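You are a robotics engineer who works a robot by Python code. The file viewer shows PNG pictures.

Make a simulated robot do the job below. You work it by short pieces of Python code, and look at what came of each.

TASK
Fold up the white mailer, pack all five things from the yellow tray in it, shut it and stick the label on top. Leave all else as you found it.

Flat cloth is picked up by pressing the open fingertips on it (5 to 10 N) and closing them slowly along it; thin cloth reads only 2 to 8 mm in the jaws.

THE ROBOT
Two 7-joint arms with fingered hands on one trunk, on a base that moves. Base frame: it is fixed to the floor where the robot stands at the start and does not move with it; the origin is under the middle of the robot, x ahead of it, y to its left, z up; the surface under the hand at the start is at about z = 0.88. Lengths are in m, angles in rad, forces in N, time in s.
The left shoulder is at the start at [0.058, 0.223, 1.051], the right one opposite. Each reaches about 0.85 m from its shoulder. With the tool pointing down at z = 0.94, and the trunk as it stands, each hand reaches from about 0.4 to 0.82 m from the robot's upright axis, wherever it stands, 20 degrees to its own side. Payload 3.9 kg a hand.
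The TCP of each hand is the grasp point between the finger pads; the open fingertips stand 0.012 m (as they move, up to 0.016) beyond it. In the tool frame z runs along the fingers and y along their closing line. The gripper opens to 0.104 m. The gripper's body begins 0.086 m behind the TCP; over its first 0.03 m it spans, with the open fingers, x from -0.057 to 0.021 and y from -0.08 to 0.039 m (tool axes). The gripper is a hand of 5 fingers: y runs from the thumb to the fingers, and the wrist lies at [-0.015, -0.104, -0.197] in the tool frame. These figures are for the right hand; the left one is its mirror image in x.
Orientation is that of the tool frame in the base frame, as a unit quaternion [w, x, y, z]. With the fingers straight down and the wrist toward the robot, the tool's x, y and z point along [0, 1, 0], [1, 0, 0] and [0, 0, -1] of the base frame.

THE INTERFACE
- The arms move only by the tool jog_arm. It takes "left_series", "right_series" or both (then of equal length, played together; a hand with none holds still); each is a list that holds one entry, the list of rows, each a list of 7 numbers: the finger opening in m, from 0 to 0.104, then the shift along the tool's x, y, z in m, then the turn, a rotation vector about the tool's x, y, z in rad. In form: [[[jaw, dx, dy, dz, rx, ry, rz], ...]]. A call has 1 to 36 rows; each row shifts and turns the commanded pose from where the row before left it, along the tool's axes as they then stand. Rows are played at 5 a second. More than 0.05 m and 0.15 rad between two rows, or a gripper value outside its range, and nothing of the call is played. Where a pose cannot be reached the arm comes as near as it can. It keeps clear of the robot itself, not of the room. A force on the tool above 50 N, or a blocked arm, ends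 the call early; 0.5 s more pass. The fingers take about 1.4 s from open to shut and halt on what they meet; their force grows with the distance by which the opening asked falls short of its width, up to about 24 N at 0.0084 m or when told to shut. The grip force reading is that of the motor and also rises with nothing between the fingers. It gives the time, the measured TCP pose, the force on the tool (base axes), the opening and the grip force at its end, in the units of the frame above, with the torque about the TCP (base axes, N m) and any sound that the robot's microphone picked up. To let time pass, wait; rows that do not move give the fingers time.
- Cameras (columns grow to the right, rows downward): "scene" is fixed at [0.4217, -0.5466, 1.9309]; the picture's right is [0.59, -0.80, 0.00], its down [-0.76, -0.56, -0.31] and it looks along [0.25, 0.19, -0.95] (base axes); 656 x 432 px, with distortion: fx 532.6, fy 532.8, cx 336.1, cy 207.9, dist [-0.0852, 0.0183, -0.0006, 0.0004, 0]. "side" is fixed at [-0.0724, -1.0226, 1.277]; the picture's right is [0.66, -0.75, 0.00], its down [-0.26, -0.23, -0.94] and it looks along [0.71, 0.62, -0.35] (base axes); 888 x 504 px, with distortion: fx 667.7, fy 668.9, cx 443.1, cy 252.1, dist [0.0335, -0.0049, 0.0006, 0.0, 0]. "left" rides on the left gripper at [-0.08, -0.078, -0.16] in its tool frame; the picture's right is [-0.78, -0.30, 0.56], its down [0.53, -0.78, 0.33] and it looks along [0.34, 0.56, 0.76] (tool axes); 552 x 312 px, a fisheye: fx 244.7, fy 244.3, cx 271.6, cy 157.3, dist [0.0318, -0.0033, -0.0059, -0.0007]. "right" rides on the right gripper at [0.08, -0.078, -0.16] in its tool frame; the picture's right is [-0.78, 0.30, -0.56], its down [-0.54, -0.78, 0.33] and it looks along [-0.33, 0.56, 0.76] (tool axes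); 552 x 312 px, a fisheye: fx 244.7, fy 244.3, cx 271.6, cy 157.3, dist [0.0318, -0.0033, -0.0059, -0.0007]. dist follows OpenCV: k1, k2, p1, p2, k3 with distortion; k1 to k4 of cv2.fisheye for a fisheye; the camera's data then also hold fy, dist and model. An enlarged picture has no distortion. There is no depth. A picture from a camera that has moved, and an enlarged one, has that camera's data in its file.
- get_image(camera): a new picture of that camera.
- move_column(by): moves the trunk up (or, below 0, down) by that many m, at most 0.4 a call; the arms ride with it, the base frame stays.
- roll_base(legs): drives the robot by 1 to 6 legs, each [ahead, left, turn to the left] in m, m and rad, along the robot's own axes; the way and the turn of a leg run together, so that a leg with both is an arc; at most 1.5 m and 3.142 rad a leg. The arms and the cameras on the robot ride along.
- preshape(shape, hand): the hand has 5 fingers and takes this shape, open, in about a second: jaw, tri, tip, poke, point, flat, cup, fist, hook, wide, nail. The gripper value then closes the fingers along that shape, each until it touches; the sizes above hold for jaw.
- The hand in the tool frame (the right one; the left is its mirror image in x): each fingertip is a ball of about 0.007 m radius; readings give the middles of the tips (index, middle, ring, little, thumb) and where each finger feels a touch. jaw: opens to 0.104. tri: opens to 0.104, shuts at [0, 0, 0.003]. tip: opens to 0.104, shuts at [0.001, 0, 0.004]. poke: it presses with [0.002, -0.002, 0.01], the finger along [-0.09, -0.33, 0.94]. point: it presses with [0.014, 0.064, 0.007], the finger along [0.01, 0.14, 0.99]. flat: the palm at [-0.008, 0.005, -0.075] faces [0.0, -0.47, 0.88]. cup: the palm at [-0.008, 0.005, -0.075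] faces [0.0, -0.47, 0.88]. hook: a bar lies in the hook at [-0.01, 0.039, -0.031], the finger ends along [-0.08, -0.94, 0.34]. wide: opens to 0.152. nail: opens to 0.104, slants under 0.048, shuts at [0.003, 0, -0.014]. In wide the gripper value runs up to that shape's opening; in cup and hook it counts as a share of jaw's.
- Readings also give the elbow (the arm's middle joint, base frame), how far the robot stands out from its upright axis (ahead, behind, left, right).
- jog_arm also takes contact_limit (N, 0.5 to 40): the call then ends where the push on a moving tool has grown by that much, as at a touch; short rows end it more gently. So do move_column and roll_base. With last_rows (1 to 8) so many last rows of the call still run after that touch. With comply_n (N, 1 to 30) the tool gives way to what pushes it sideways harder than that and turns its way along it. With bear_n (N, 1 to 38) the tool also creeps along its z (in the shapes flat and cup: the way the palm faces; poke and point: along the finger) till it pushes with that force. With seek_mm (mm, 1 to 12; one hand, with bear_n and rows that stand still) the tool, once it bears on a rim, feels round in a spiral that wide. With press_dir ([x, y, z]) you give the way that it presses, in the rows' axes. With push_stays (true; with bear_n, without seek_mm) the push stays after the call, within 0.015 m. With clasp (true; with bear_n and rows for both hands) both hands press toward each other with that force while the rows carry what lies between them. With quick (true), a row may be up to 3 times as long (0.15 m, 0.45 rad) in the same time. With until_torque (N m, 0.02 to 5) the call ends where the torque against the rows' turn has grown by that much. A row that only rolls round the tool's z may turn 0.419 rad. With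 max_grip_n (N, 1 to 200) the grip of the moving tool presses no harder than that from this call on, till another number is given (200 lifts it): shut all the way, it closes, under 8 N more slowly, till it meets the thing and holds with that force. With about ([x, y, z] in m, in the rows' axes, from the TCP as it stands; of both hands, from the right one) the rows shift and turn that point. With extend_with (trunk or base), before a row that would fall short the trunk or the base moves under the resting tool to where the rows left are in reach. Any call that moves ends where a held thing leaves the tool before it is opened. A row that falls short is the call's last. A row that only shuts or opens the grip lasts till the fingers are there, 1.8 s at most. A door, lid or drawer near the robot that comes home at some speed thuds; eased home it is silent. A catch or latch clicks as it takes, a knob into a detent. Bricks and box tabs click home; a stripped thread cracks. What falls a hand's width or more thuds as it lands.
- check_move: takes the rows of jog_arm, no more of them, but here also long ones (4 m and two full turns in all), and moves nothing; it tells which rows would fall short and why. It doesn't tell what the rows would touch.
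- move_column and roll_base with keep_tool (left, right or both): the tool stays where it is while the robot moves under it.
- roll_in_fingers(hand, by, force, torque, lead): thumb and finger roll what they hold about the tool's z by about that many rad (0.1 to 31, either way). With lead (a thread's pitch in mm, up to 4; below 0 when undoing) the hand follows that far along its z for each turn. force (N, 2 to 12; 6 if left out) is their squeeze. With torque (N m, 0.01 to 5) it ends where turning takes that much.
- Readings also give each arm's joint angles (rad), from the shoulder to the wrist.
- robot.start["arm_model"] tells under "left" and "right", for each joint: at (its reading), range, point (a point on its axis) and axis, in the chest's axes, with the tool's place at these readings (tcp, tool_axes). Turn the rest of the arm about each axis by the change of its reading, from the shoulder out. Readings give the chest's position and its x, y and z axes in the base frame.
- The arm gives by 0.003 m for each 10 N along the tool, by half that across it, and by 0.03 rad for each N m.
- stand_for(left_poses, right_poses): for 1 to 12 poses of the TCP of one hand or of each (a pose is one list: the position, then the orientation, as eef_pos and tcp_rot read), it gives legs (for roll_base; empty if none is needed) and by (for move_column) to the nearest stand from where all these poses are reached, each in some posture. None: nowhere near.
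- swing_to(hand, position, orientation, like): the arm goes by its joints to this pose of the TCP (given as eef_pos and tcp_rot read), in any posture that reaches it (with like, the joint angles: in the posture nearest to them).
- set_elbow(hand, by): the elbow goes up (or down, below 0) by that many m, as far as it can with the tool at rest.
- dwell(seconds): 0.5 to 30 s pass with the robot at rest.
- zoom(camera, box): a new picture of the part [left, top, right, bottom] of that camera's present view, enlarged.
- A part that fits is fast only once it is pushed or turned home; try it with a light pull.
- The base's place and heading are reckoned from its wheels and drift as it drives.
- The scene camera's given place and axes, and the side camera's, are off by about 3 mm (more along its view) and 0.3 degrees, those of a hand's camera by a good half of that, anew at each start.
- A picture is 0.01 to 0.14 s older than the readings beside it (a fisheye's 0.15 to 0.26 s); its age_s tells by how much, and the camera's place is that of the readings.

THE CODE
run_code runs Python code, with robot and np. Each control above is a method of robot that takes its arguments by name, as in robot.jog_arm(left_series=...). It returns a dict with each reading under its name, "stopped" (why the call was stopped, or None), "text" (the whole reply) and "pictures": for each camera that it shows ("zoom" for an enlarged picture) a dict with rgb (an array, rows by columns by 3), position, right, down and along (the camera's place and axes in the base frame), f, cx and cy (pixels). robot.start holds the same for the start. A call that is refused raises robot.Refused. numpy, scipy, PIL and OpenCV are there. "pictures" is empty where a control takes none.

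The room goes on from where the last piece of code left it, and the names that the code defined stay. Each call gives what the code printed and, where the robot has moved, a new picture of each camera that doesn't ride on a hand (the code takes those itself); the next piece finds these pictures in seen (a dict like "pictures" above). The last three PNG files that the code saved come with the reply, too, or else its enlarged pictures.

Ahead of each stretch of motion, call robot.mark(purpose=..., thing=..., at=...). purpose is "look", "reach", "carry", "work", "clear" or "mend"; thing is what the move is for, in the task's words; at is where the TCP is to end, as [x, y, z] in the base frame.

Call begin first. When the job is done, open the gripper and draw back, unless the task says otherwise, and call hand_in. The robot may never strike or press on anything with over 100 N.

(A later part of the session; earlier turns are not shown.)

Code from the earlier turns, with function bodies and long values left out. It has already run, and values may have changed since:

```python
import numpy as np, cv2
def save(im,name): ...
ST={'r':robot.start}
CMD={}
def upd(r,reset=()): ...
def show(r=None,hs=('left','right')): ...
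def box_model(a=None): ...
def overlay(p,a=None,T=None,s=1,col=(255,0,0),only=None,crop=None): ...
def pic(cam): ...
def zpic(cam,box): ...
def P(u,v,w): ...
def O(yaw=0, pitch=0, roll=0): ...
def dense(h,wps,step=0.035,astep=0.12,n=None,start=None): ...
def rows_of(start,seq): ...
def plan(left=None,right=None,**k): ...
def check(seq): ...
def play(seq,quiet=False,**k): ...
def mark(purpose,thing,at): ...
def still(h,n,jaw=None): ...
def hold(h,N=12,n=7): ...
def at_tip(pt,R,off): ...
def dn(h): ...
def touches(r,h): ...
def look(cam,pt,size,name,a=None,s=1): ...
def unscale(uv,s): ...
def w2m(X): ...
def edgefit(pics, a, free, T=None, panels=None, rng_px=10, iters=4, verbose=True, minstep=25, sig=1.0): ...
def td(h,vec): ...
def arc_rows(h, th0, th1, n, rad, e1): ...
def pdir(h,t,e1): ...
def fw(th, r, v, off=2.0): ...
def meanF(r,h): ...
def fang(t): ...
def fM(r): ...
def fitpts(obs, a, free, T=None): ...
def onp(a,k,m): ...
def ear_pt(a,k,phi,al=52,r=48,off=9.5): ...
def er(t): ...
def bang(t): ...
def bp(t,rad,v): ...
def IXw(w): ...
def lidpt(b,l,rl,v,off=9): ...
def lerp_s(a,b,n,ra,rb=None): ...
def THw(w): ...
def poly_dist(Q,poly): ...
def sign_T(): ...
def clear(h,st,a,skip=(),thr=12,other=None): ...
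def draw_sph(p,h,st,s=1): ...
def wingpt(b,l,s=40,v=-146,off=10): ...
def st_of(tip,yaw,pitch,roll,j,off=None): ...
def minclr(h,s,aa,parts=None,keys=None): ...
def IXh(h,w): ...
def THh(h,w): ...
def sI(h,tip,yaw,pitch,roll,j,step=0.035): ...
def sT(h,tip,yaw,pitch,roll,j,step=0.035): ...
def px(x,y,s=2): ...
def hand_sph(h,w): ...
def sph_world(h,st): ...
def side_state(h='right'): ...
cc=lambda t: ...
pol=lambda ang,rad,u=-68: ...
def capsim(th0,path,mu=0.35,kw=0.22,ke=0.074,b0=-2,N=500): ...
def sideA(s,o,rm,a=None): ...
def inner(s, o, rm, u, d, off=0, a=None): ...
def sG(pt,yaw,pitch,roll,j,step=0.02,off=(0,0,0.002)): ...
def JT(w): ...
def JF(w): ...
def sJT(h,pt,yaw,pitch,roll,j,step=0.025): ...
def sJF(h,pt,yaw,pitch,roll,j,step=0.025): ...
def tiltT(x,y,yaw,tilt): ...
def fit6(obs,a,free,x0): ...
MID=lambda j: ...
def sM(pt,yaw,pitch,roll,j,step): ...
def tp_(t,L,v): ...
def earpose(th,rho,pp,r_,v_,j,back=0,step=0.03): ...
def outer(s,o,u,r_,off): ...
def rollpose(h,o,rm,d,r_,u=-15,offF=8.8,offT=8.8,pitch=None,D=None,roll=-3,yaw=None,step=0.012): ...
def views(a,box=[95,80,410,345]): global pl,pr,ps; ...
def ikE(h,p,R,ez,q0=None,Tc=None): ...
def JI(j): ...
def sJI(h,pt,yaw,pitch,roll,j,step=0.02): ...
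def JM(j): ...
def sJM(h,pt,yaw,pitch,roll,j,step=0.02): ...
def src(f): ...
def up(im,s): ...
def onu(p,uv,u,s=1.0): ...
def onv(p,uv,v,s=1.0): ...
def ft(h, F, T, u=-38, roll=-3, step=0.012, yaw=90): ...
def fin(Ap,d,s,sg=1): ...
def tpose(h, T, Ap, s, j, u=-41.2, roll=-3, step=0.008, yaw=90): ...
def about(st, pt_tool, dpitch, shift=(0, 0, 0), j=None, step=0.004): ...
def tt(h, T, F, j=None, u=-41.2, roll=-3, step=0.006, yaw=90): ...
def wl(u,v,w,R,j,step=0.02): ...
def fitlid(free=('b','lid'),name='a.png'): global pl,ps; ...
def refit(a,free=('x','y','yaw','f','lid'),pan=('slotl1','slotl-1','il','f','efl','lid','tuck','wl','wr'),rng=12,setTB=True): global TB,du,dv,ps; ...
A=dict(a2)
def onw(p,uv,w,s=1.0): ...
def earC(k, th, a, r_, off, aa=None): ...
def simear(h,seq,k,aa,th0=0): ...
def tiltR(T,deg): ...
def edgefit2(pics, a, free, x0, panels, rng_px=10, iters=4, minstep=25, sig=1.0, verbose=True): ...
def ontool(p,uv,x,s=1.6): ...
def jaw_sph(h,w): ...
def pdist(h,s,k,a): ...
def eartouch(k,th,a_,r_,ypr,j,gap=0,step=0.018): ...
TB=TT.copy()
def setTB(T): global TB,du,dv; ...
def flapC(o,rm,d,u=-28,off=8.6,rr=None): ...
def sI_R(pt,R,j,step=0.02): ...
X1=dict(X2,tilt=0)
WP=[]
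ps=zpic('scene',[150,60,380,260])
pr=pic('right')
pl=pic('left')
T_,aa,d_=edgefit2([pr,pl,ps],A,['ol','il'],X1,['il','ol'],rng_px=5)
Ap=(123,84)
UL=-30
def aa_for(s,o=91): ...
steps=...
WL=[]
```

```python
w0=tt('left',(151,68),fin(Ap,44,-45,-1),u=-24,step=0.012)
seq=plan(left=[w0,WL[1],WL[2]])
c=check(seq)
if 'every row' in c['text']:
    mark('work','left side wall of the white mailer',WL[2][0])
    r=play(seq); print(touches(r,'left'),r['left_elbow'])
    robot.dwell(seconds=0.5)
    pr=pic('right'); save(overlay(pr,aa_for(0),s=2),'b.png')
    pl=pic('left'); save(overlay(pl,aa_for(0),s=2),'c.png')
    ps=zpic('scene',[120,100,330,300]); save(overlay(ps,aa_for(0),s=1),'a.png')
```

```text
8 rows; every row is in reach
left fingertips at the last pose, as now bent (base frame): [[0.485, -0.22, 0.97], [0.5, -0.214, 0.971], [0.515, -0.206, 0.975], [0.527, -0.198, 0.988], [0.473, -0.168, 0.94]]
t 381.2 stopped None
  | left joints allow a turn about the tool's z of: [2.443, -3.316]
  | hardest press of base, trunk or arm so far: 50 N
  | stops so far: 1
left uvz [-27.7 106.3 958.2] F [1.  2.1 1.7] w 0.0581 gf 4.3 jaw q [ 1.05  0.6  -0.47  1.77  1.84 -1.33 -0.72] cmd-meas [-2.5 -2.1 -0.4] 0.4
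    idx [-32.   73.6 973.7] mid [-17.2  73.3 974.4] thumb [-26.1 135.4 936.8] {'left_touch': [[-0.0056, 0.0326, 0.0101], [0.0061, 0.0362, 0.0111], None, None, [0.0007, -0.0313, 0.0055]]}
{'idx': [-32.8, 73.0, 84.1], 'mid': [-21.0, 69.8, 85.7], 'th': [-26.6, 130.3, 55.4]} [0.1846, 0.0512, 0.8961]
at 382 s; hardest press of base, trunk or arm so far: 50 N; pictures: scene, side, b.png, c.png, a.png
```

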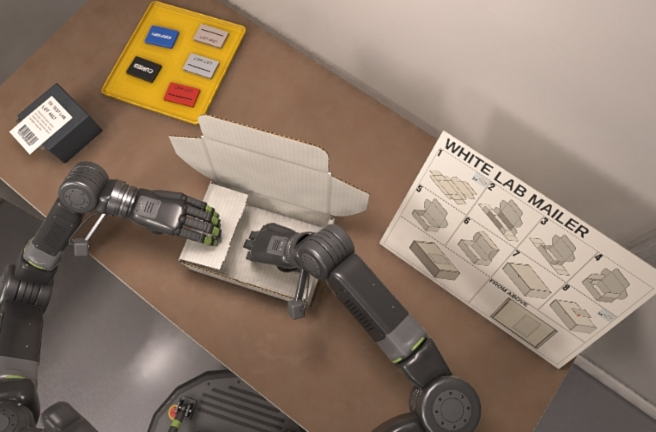

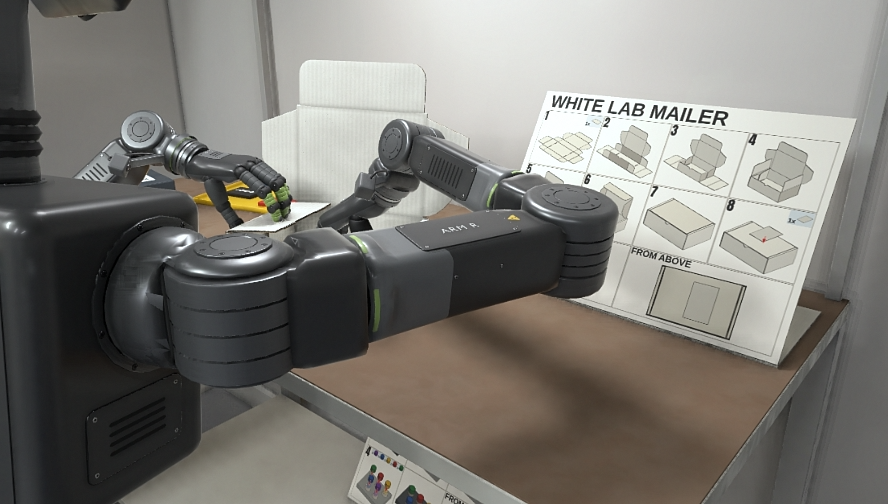

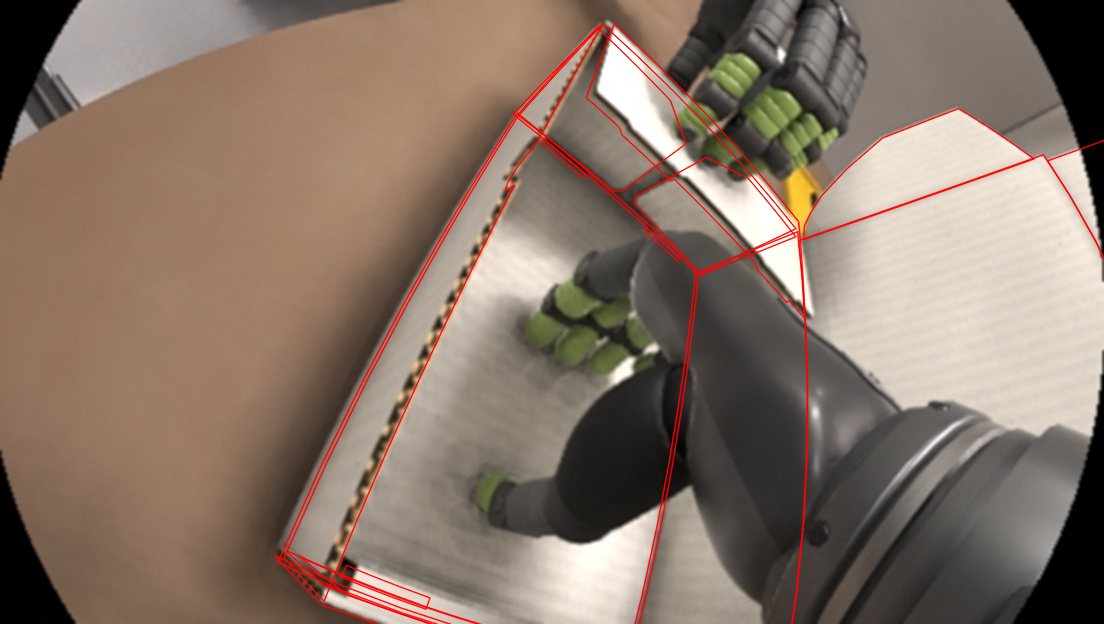

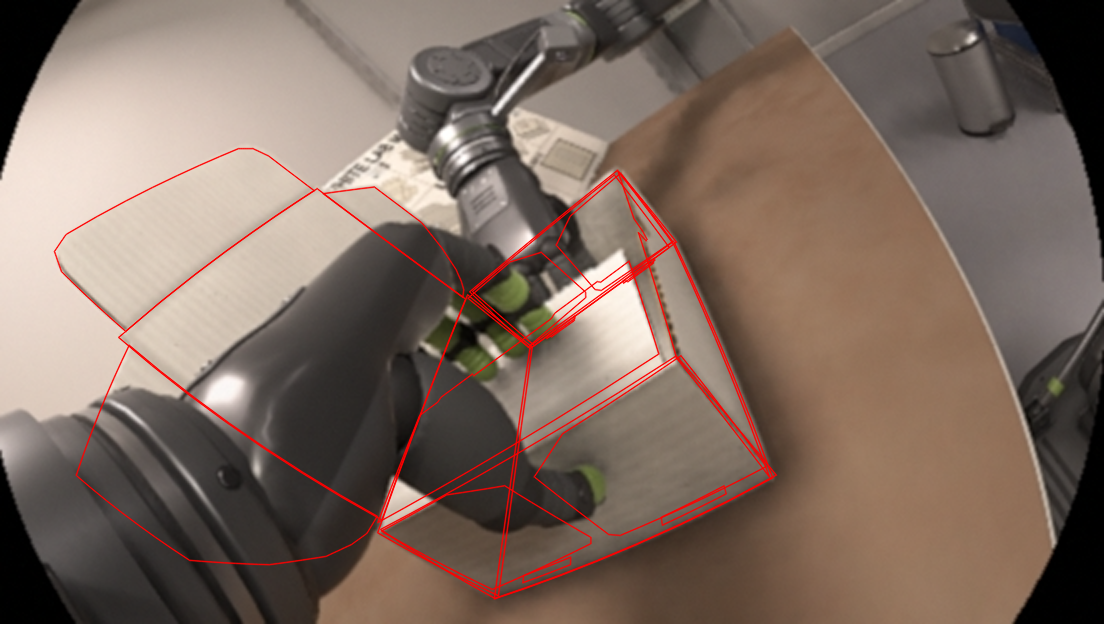

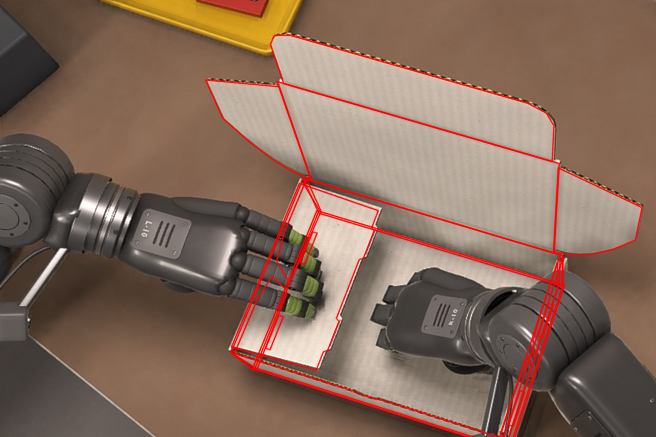

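```python
print([j['range'] for j in robot.start['arm_model']['left']['joints']] if 'joints' in robot.start['arm_model']['left'] else robot.start['arm_model']['left'].keys())
G1=sG(P(UL,120,40),-90,1,3,0.012,step=0.006); G2=sG(P(UL,121,11),-90,1,3,0.012,step=0.006)
c=check(plan(left=WL[3:]+[G1,G2]))
seq=plan(left=[w[:3]+[0.007] for w in WL[3:]])
if 'every row' in c['text']:
    mark('work','left side wall of the white mailer',WL[-1][0])
    r=play(seq); print(touches(r,'left'),r['left_elbow'])
    robot.dwell(seconds=0.5)
    pr=pic('right'); save(overlay(pr,aa_for(58),s=2),'b.png')
    pl=pic('left'); save(overlay(pl,aa_for(58),s=2),'c.png')
    ps=zpic('scene',[150,150,300,290]); save(overlay(ps,aa_for(58),s=1),'a.png')
```

```text
dict_keys(['at', 'range', 'point', 'axis', 'slides', 'tcp', 'tool_axes'])
12 rows; every row is in reach
left fingertips at the last pose, as now bent (base frame): [[0.482, -0.212, 0.892], [0.498, -0.206, 0.893], [0.512, -0.197, 0.898], [0.526, -0.194, 0.911], [0.465, -0.14, 0.892]]
t 383.5 stopped None
  | left joints allow a turn about the tool's z of: [2.443, -3.316]
  | hardest press of base, trunk or arm so far: 50 N
  | stops so far: 1
left uvz [-27.8 109.2 924.4] F [-0.9  0.4  2.9] w 0.0416 gf 7.1 jaw q [ 1.27  0.57 -0.71  1.76  1.63 -1.53 -0.57] cmd-meas [-2.4  1.1 -1.8] 0.4
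    idx [-34.   82.5 923.3] mid [-16.8  82.2 925.2] thumb [-27.4 135.1 919.3] {'left_touch': [[-0.0054, 0.0217, 0.0065], [0.0114, 0.022, 0.0073], [0.0282, 0.0201, 0.0037], None, [0.0005, -0.0195, 0.0031]]}
{'idx': [-32.9, 86.9, 37.9], 'mid': [-16.1, 86.5, 38.1], 'ring': [0.5, 88.8, 42.5], 'th': [-27.0, 128.2, 37.3]} [0.22, 0.0558, 0.9407]
at 384 s; hardest press of base, trunk or arm so far: 50 N; pictures: scene, side, b.png, c.png, a.png
```

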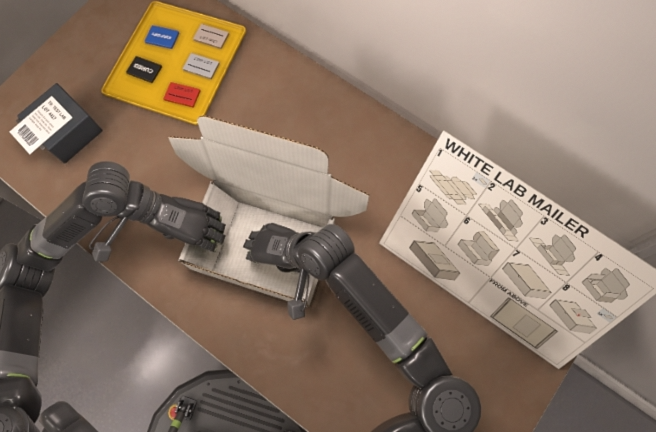

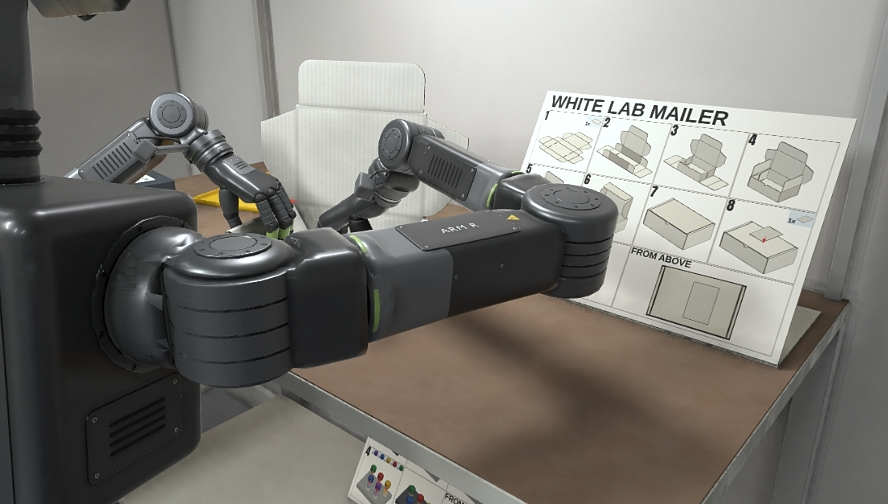

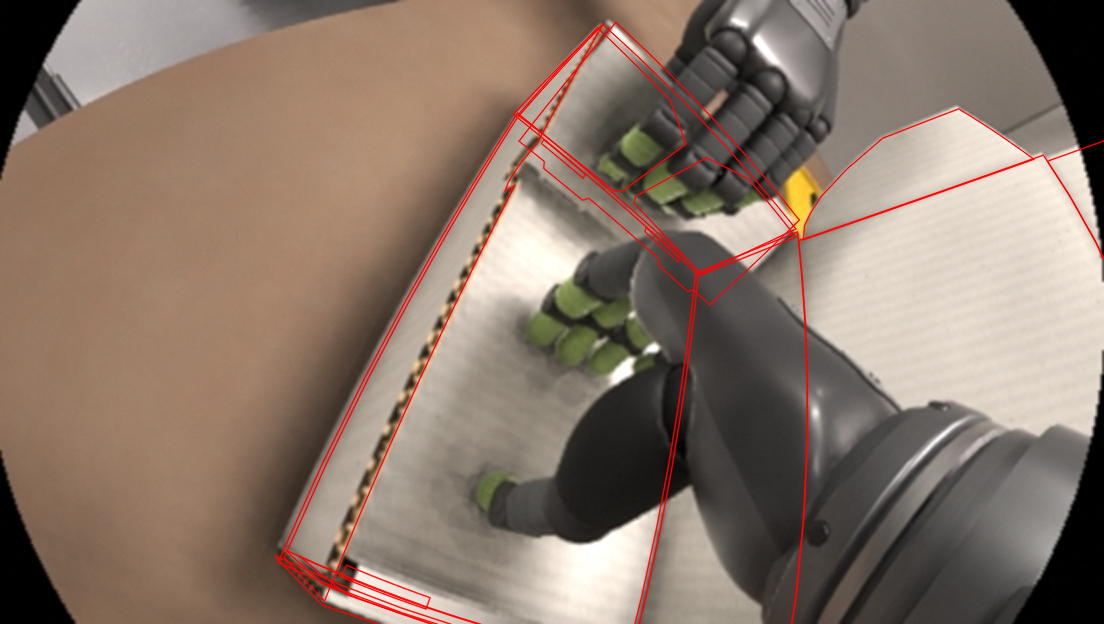

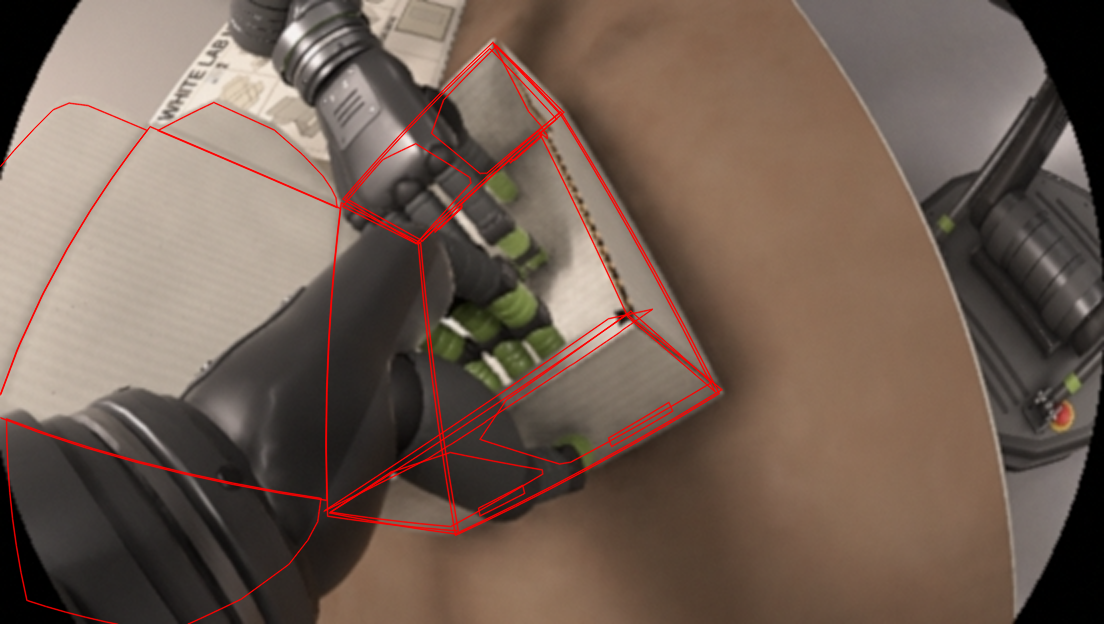

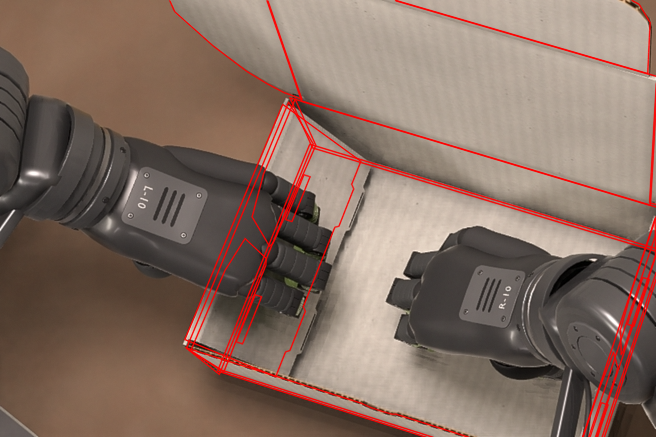

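```python
Ga=sG(P(UL,114,40),-90,3.5,3,0.022,step=0.0015)
G1=sG(P(UL,120,38),-90,1,3,0.004,step=0.0015)
seq=plan(left=[Ga,G1]); seq['left']+= [seq['left'][-1]]*2
print(len(seq['left']))
mark('work','left side wall of the white mailer',G1[0])
r=play(seq); print(touches(r,'left'),r['left_elbow'])
pr=pic('right'); save(overlay(pr,aa_for(86),s=2),'b.png')
ps=zpic('scene',[150,170,280,290]); save(ps['rgb'],'a.png')
```

```text
9
t 386.4 stopped None
  | left joints allow a turn about the tool's z of: [2.443, -3.84]
  | hardest press of base, trunk or arm so far: 50 N
  | stops so far: 1
left uvz [-27.6 118.9 922.2] F [-1.  -0.3  2.4] w 0.0185 gf 24.8 jaw q [ 1.31  0.56 -0.75  1.75  1.6  -1.59 -0.55] cmd-meas [-2.5  1.1 -0.2] 0.4
    idx [-33.5 103.  918.9] mid [-16.3 102.9 920.3] thumb [-27.  133.5 919.2] {'left_touch': [[-0.0072, 0.0117, 0.0039], [0.011, 0.0116, 0.0049], [0.0266, 0.0095, 0.0006], None, [-0.0001, -0.0105, 0.0019]]}
{'idx': [-34.6, 107.2, 36.1], 'mid': [-16.4, 107.2, 36.2], 'ring': [-1.0, 109.4, 41.3], 'th': [-27.5, 129.4, 38.1]} [0.2279, 0.0545, 0.9536]
at 386 s; hardest press of base, trunk or arm so far: 50 N; pictures: scene, side, b.png, a.png
```

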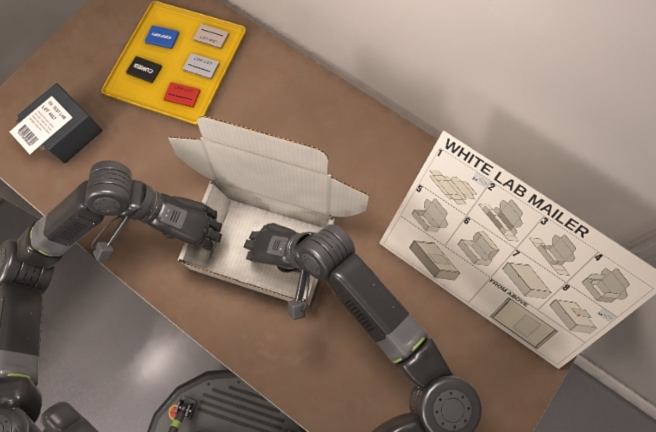

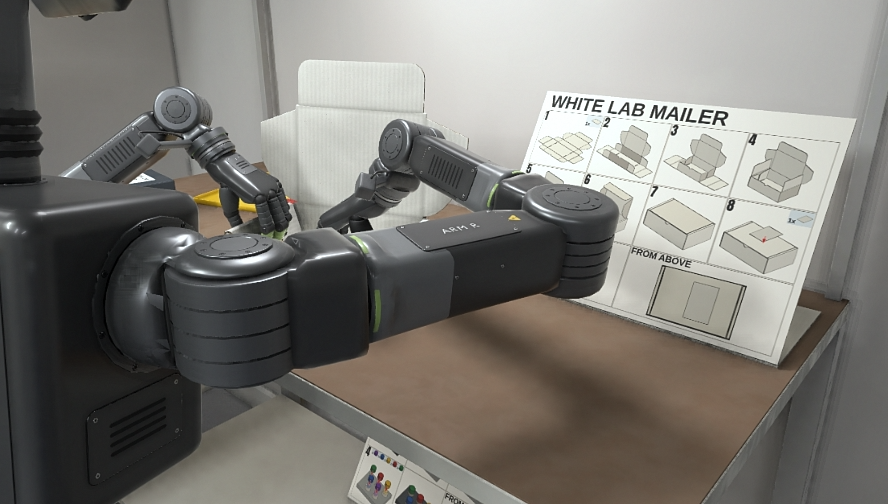

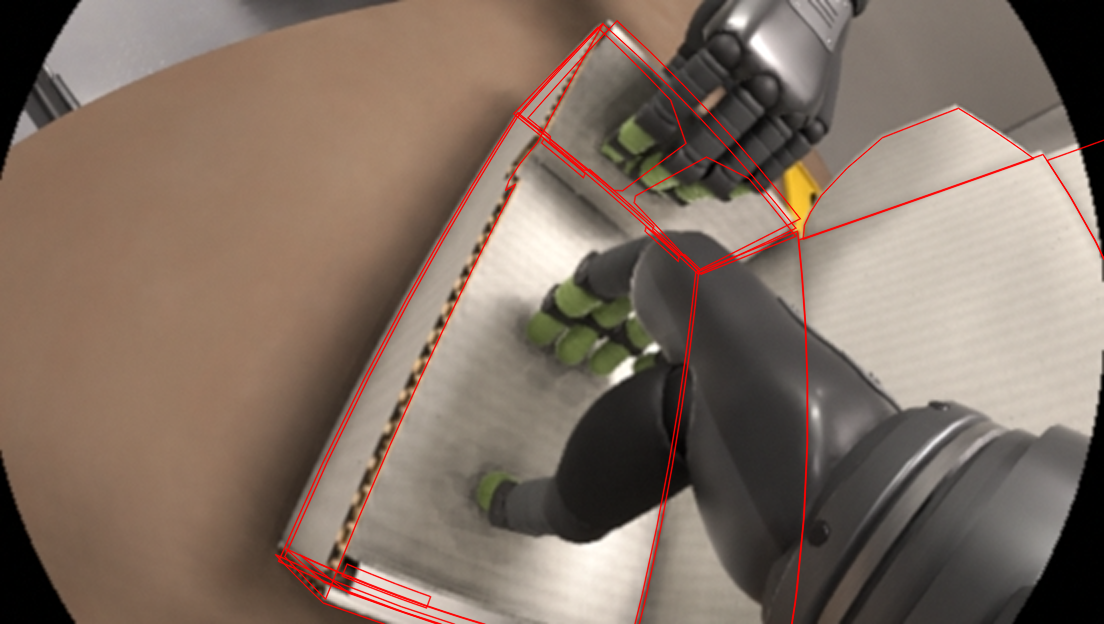

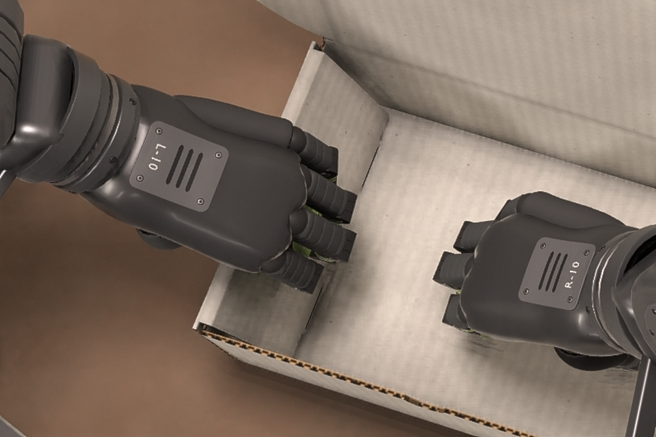

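```python
G2=sG(P(UL,119.5,11),-90,1,3,0.004,step=0.004)
seq=plan(left=[G2]); 
mark('work','left side wall of the white mailer',G2[0])
r=play(seq,max_grip_n=9); print(touches(r,'left'),r['left_elbow'])
pr=pic('right'); save(overlay(pr,aa_for(86),s=2),'b.png')
ps=zpic('scene',[150,170,280,290]); save(ps['rgb'],'a.png')
```

```text
t 388.1 stopped None
  | left joints allow a turn about the tool's z of: [2.618, -3.316]
  | hardest press of base, trunk or arm so far: 50 N
  | stops so far: 1
left uvz [-27.6 116.1 906.4] F [ 0.3 -1.8 22.4] w 0.022 gf 9.0 jaw q [ 1.28  0.58 -0.77  1.76  1.59 -1.54 -0.57] cmd-meas [ -2.5   3.4 -11.4] 1.3
    idx [-32.6  97.8 902.3] mid [-16.5  98.2 904.6] thumb [-26.1 134.9 903. ] {'left_touch': [[-0.0054, 0.0136, 0.0052], [0.0113, 0.0127, 0.0055], [0.0266, 0.0122, 0.0013], None, [0.0004, -0.0127, 0.0033]]}
{'idx': [-32.7, 102.3, 19.3], 'mid': [-16.0, 103.2, 20.1], 'ring': [-1.0, 103.8, 25.3], 'th': [-26.9, 128.7, 20.7]} [0.2192, 0.0569, 0.9432]
at 388 s; hardest press of base, trunk or arm so far: 50 N; pictures: scene, side, b.png, a.png
```

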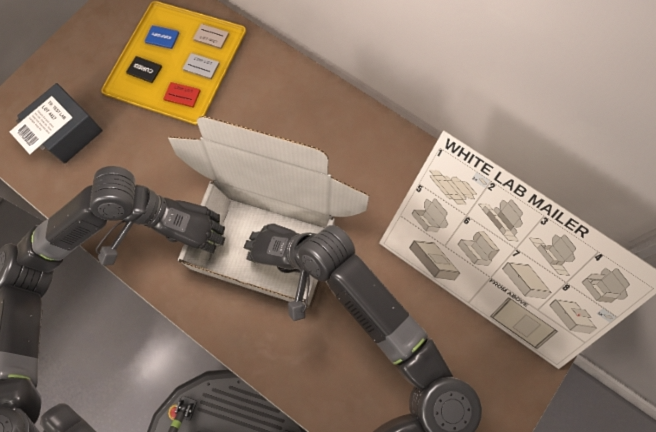

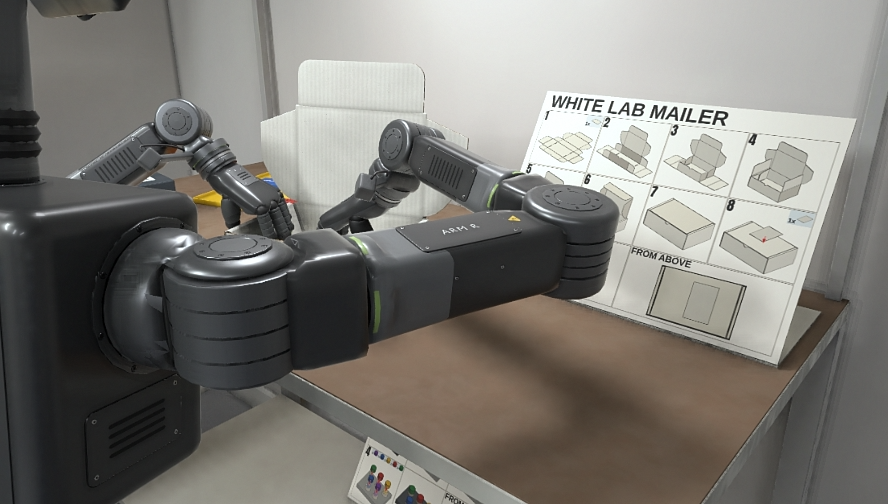

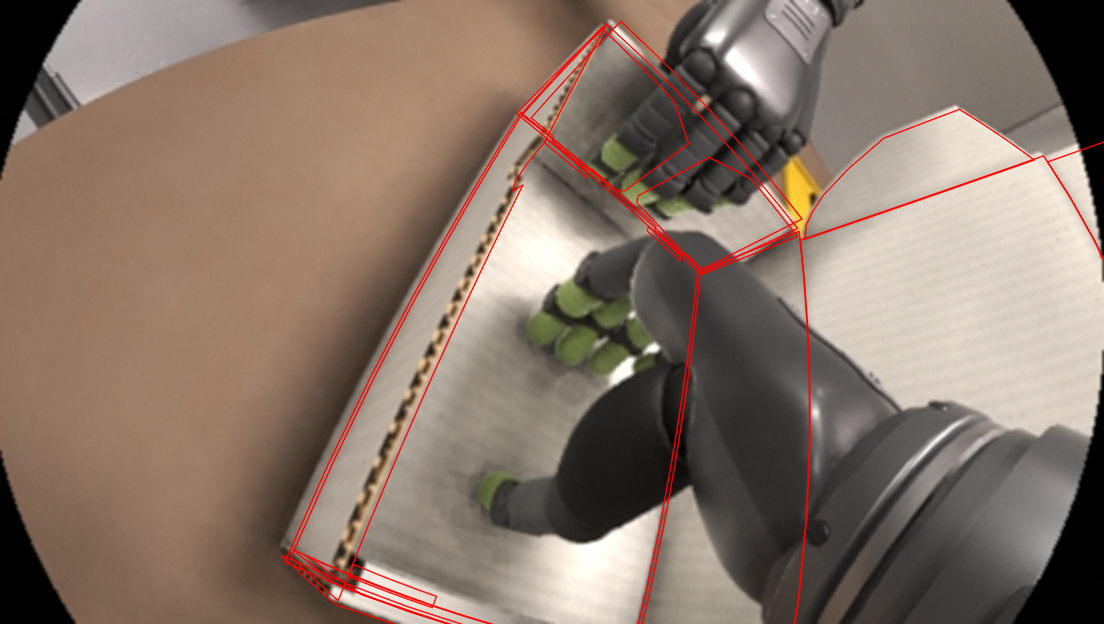

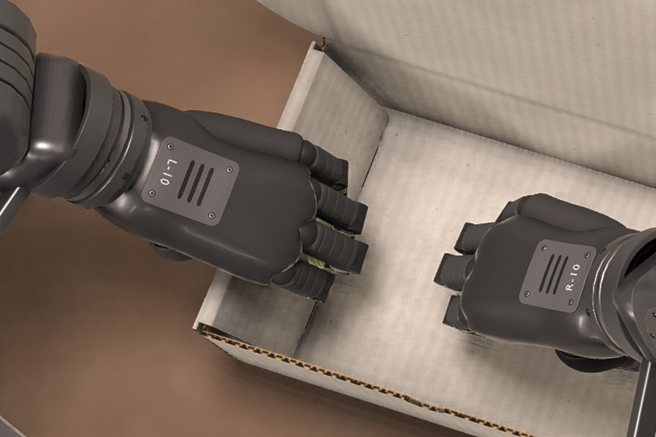

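```python
p=look('right',P(-30,105,10),55,'b.png')
p2=zpic('scene',[195,190,255,265]); save(p2['rgb'],'a.png')
T_,aa,d_=edgefit2([p,p2],aa_for(72),['il','rl','ol'],X1,['il'],rng_px=8)
save(overlay(p,aa,s=1),'c.png')
```

```text
{'il': 167.8237, 'rl': 0.3629, 'ol': 109.3678} n 2 inl 2 med 0.0
at 388 s; hardest press of base, trunk or arm so far: 50 N; pictures: b.png, a.png, c.png
```

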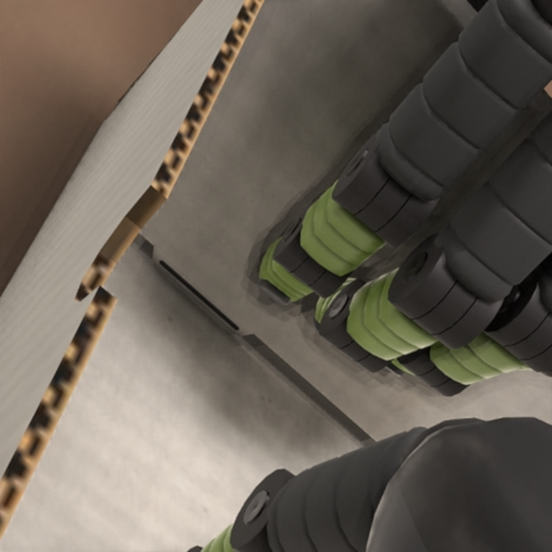

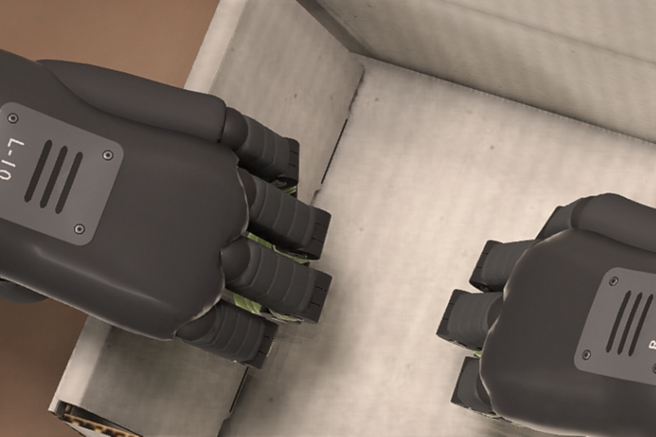

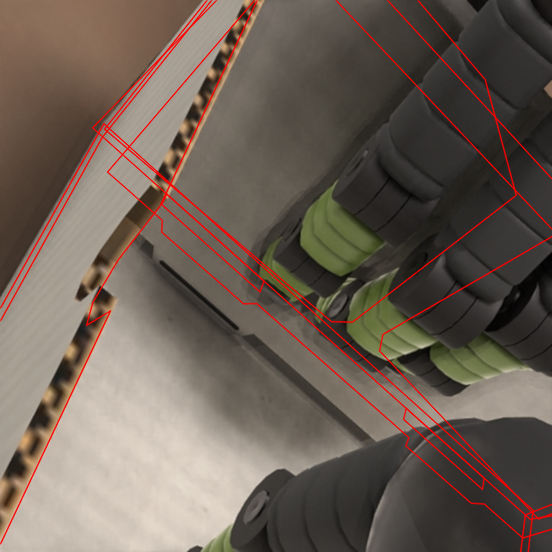

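```python
print(np.round(onu(p,(242,335),-30,1),1), np.round(onu(p,(152,255),-58,1),1))
G3=sG(P(UL,119,22),-90,1,3,0.004,step=0.004)
G4=sG(P(UL,122.5,22),-90,1,3,0.0,step=0.001)
seq=plan(left=[G3,G4]); seq['left']+= [seq['left'][-1]]*2
mark('work','left side wall of the white mailer',G4[0])
r=play(seq,max_grip_n=200); print(touches(r,'left'),r['left_elbow'])
p=look('right',P(-30,105,10),55,'b.png')
p2=zpic('scene',[195,190,255,265]); save(p2['rgb'],'a.png')
```

```text
[-30.   93.    5.1] [-58.   95.3   3.9]
t 390.0 stopped None
  | left joints allow a turn about the tool's z of: [2.443, -3.316]
  | hardest press of base, trunk or arm so far: 50 N
  | stops so far: 1
left uvz [-27.2 122.5 907.5] F [0.6 1.7 1.3] w 0.0182 gf 24.5 jaw q [ 1.28  0.59 -0.77  1.76  1.6  -1.56 -0.57] cmd-meas [-2.9  0.  -1.5] 0.5
    idx [-33.8 108.2 905.9] mid [-15.8 107.7 906.7] thumb [-26.5 135.2 906.1] {'left_touch': [[-0.0057, 0.0094, 0.0024], [0.0109, 0.0092, 0.0037], [0.0268, 0.0097, -0.0001], None, [0.0019, -0.0066, 0.0008]]}
{'idx': [-32.8, 113.1, 23.0], 'mid': [-16.2, 113.2, 22.7], 'ring': [-0.5, 112.7, 27.4], 'th': [-25.2, 129.1, 24.7]} [0.2196, 0.0569, 0.9449]
at 391 s; hardest press of base, trunk or arm so far: 50 N; pictures: scene, side, b.png, a.png
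```

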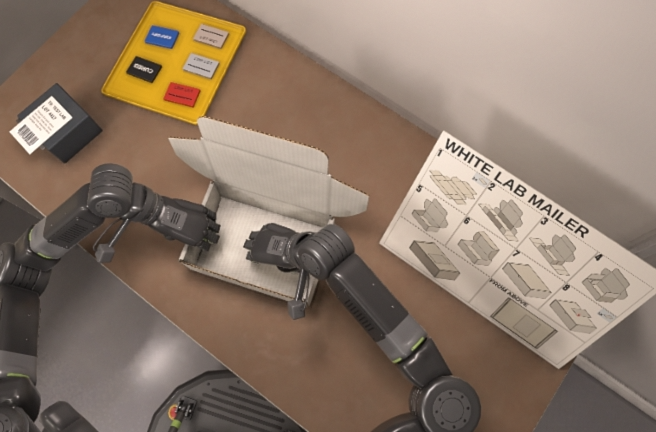

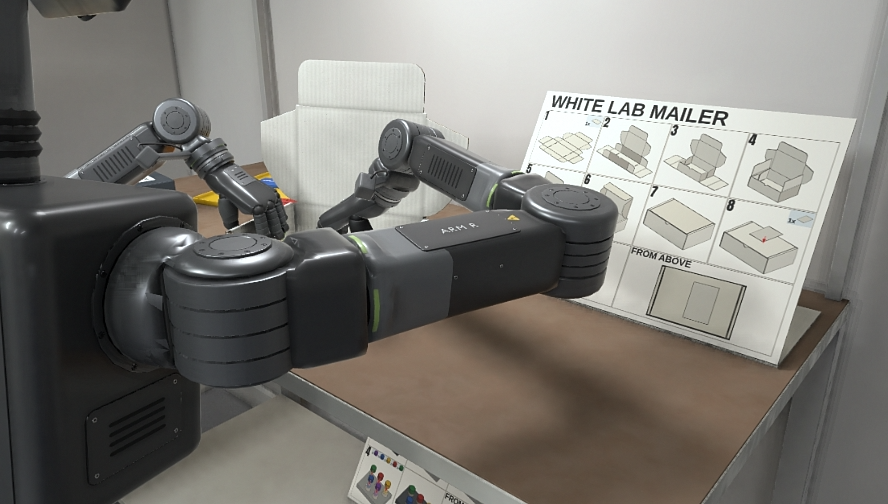

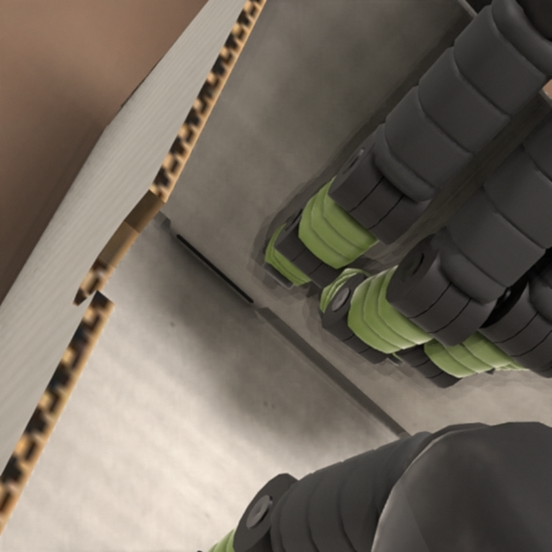

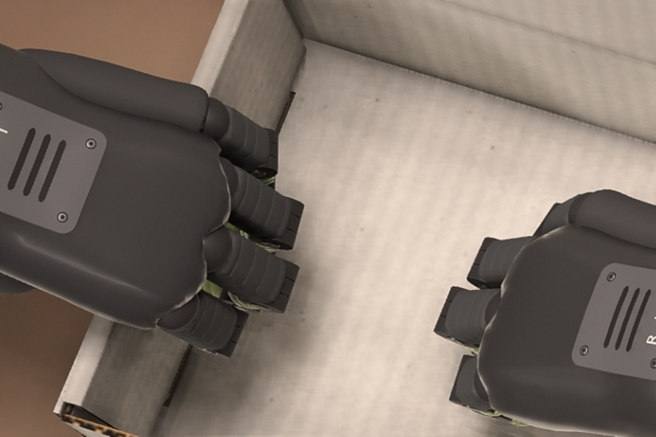

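```python
print(np.round(onu(p,(255,304),-30,1),1), np.round(onu(p,(170,228),-58,1),1))
for uv in [(293,93),(280,128),(190,350),(165,405),(305,40)]: print(uv,np.round(onw(p2,uv,0,1),1))
save(overlay(p2,aa_for(83),s=2),'a.png'); save(overlay(p,aa_for(83),s=2),'b.png')
p3=zpic('scene',[215,195,240,225]); save(p3['rgb'],'c.png')
```

```text
[-30.  108.2   3.1] [-58.  107.7   3.7]
(293, 93) [ 61.3 116.7   0. ]
(280, 128) [ 47.6 116.3   0. ]
(190, 350) [-37.6 116.4   0. ]
(165, 405) [-58.4 117.3   0. ]
(305, 40) [ 81.4 119.9   0. ]
at 391 s; hardest press of base, trunk or arm so far: 50 N; pictures: a.png, b.png, c.png
```

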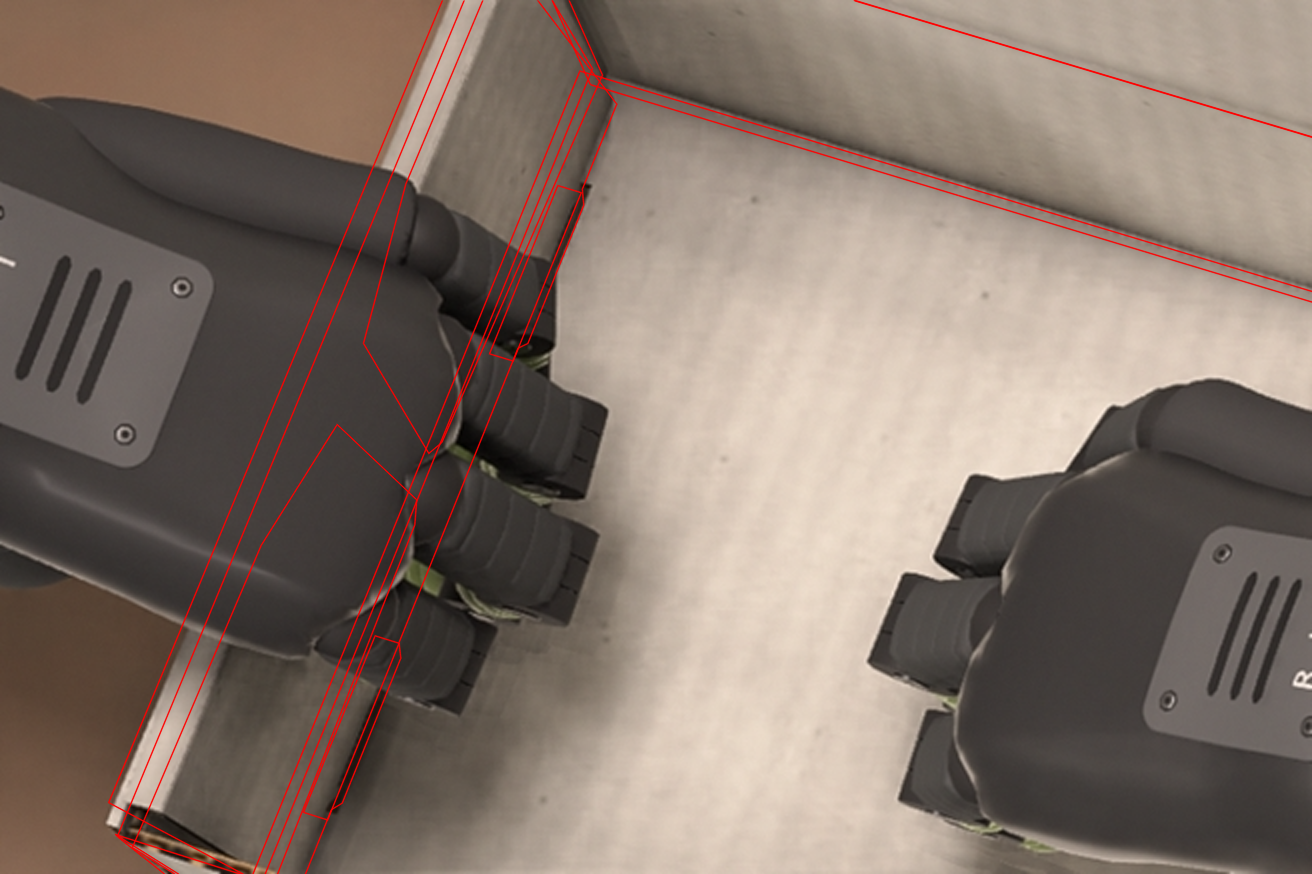

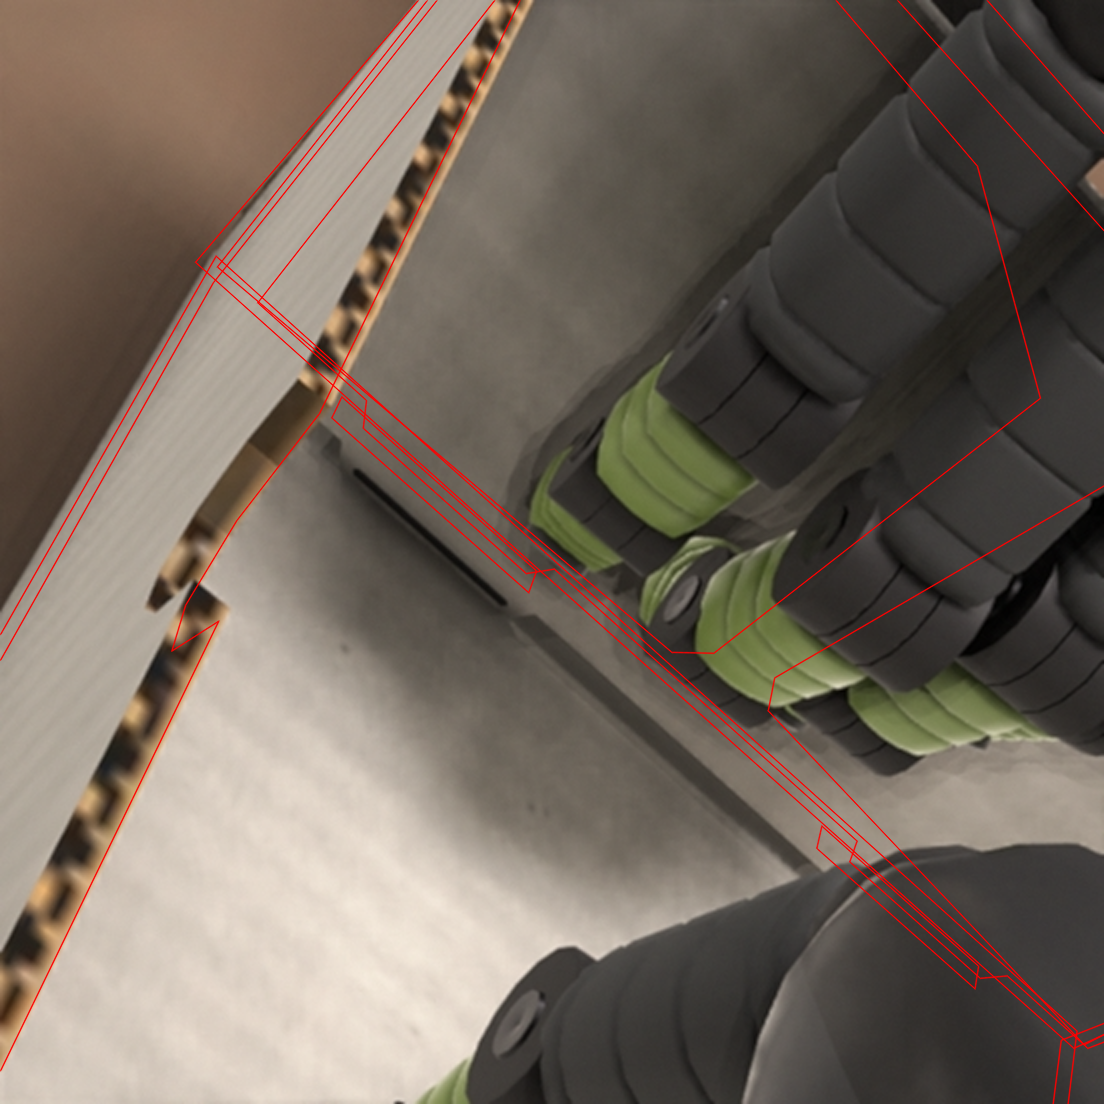

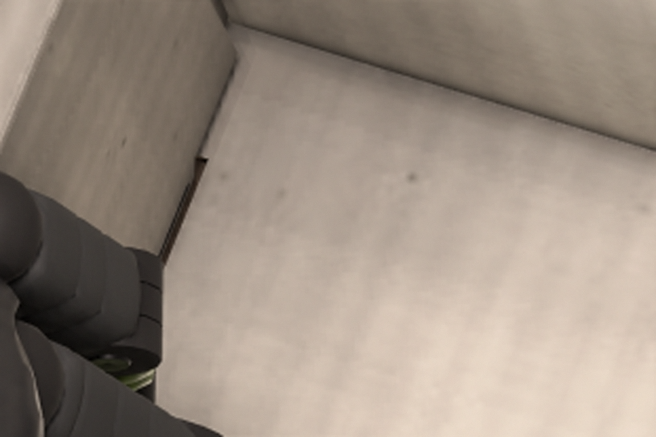

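```python
for uv in [(755,200),(985,295),(723,460),(543,800),(605,638),(650,213),(605,200)]: print('scene',uv,np.round(onw(p2,uv,0,2),1))
for uv in [(345,648),(530,808),(545,812),(357,472),(503,603),(525,617),(800,872),(320,430)]: print('right',uv,np.round(onw(p,uv,0,2),1))
for uv in [(191,183),(163,250),(207,160),(197,158),(235,58),(235,25)]: print('scene3',uv,np.round(onw(p3,uv,0,1),1))
print(np.round(w2m(np.array(p['position'])),1),np.round(w2m(np.array(p2['position'])),1))
show(None,('right',))
p4=zpic('scene',[196,236,221,266]); save(p4['rgb'],'c.png')
pl=pic('left'); save(overlay(pl,aa_for(83),s=2),'a.png')
```

```text
scene (755, 200) [67.9 86.9  0. ]
scene (985, 295) [63.4 41.4  0. ]
scene (723, 460) [20.9 75.   0. ]
scene (543, 800) [-45.7  82.8   0. ]
scene (605, 638) [-15.5  83.    0. ]
scene (650, 213) [ 60.  103.9   0. ]
scene (605, 200) [ 59.9 112.5   0. ]
right (345, 648) [-46.6  86.2   0. ]
right (530, 808) [-16.8  85.6   0. ]
right (545, 812) [-14.6  86.8   0. ]
right (357, 472) [-54.1 112.6   0. ]
right (503, 603) [-29.7 112.2   0. ]
right (525, 617) [-26.1 113.    0. ]
right (800, 872) [ 25.3 111.    0. ]
right (320, 430) [-60.5 114.    0. ]
scene3 (191, 183) [ 57.6 116.9   0. ]
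scene3 (163, 250) [ 47.1 117.    0. ]
scene3 (207, 160) [ 61.6 116.    0. ]
scene3 (197, 158) [ 61.4 117.4   0. ]
scene3 (235, 58) [ 77.1 117.8   0. ]
scene3 (235, 25) [ 81.8 119.6   0. ]
[-108.1 -115.5  169.5] [-200.8 -224.8 1046.1]
t 390.0 stopped None
  | left joints allow a turn about the tool's z of: [2.443, -3.316]
  | hardest press of base, trunk or arm so far: 50 N
  | stops so far: 1
right uvz [-20.9 -35.8 895.2] F [-0.4 -0.7 20. ] w 0.0575 gf 0.6 jaw q [ 1.7   0.71 -1.42  1.72  1.89 -1.12 -0.6 ] cmd-meas [0.  2.2 0.5] 0.5
    idx [-2.600e+01  8.000e-01  8.915e+02] mid [-9.100e+00 -5.000e-01  8.918e+02] thumb [-20.8 -74.6 892.9] {'right_touch': [[0.0089, 0.0389, 0.0125], None, None, None, [0.0031, -0.0424, 0.0108]]}
at 391 s; hardest press of base, trunk or arm so far: 50 N; pictures: c.png, a.png
```

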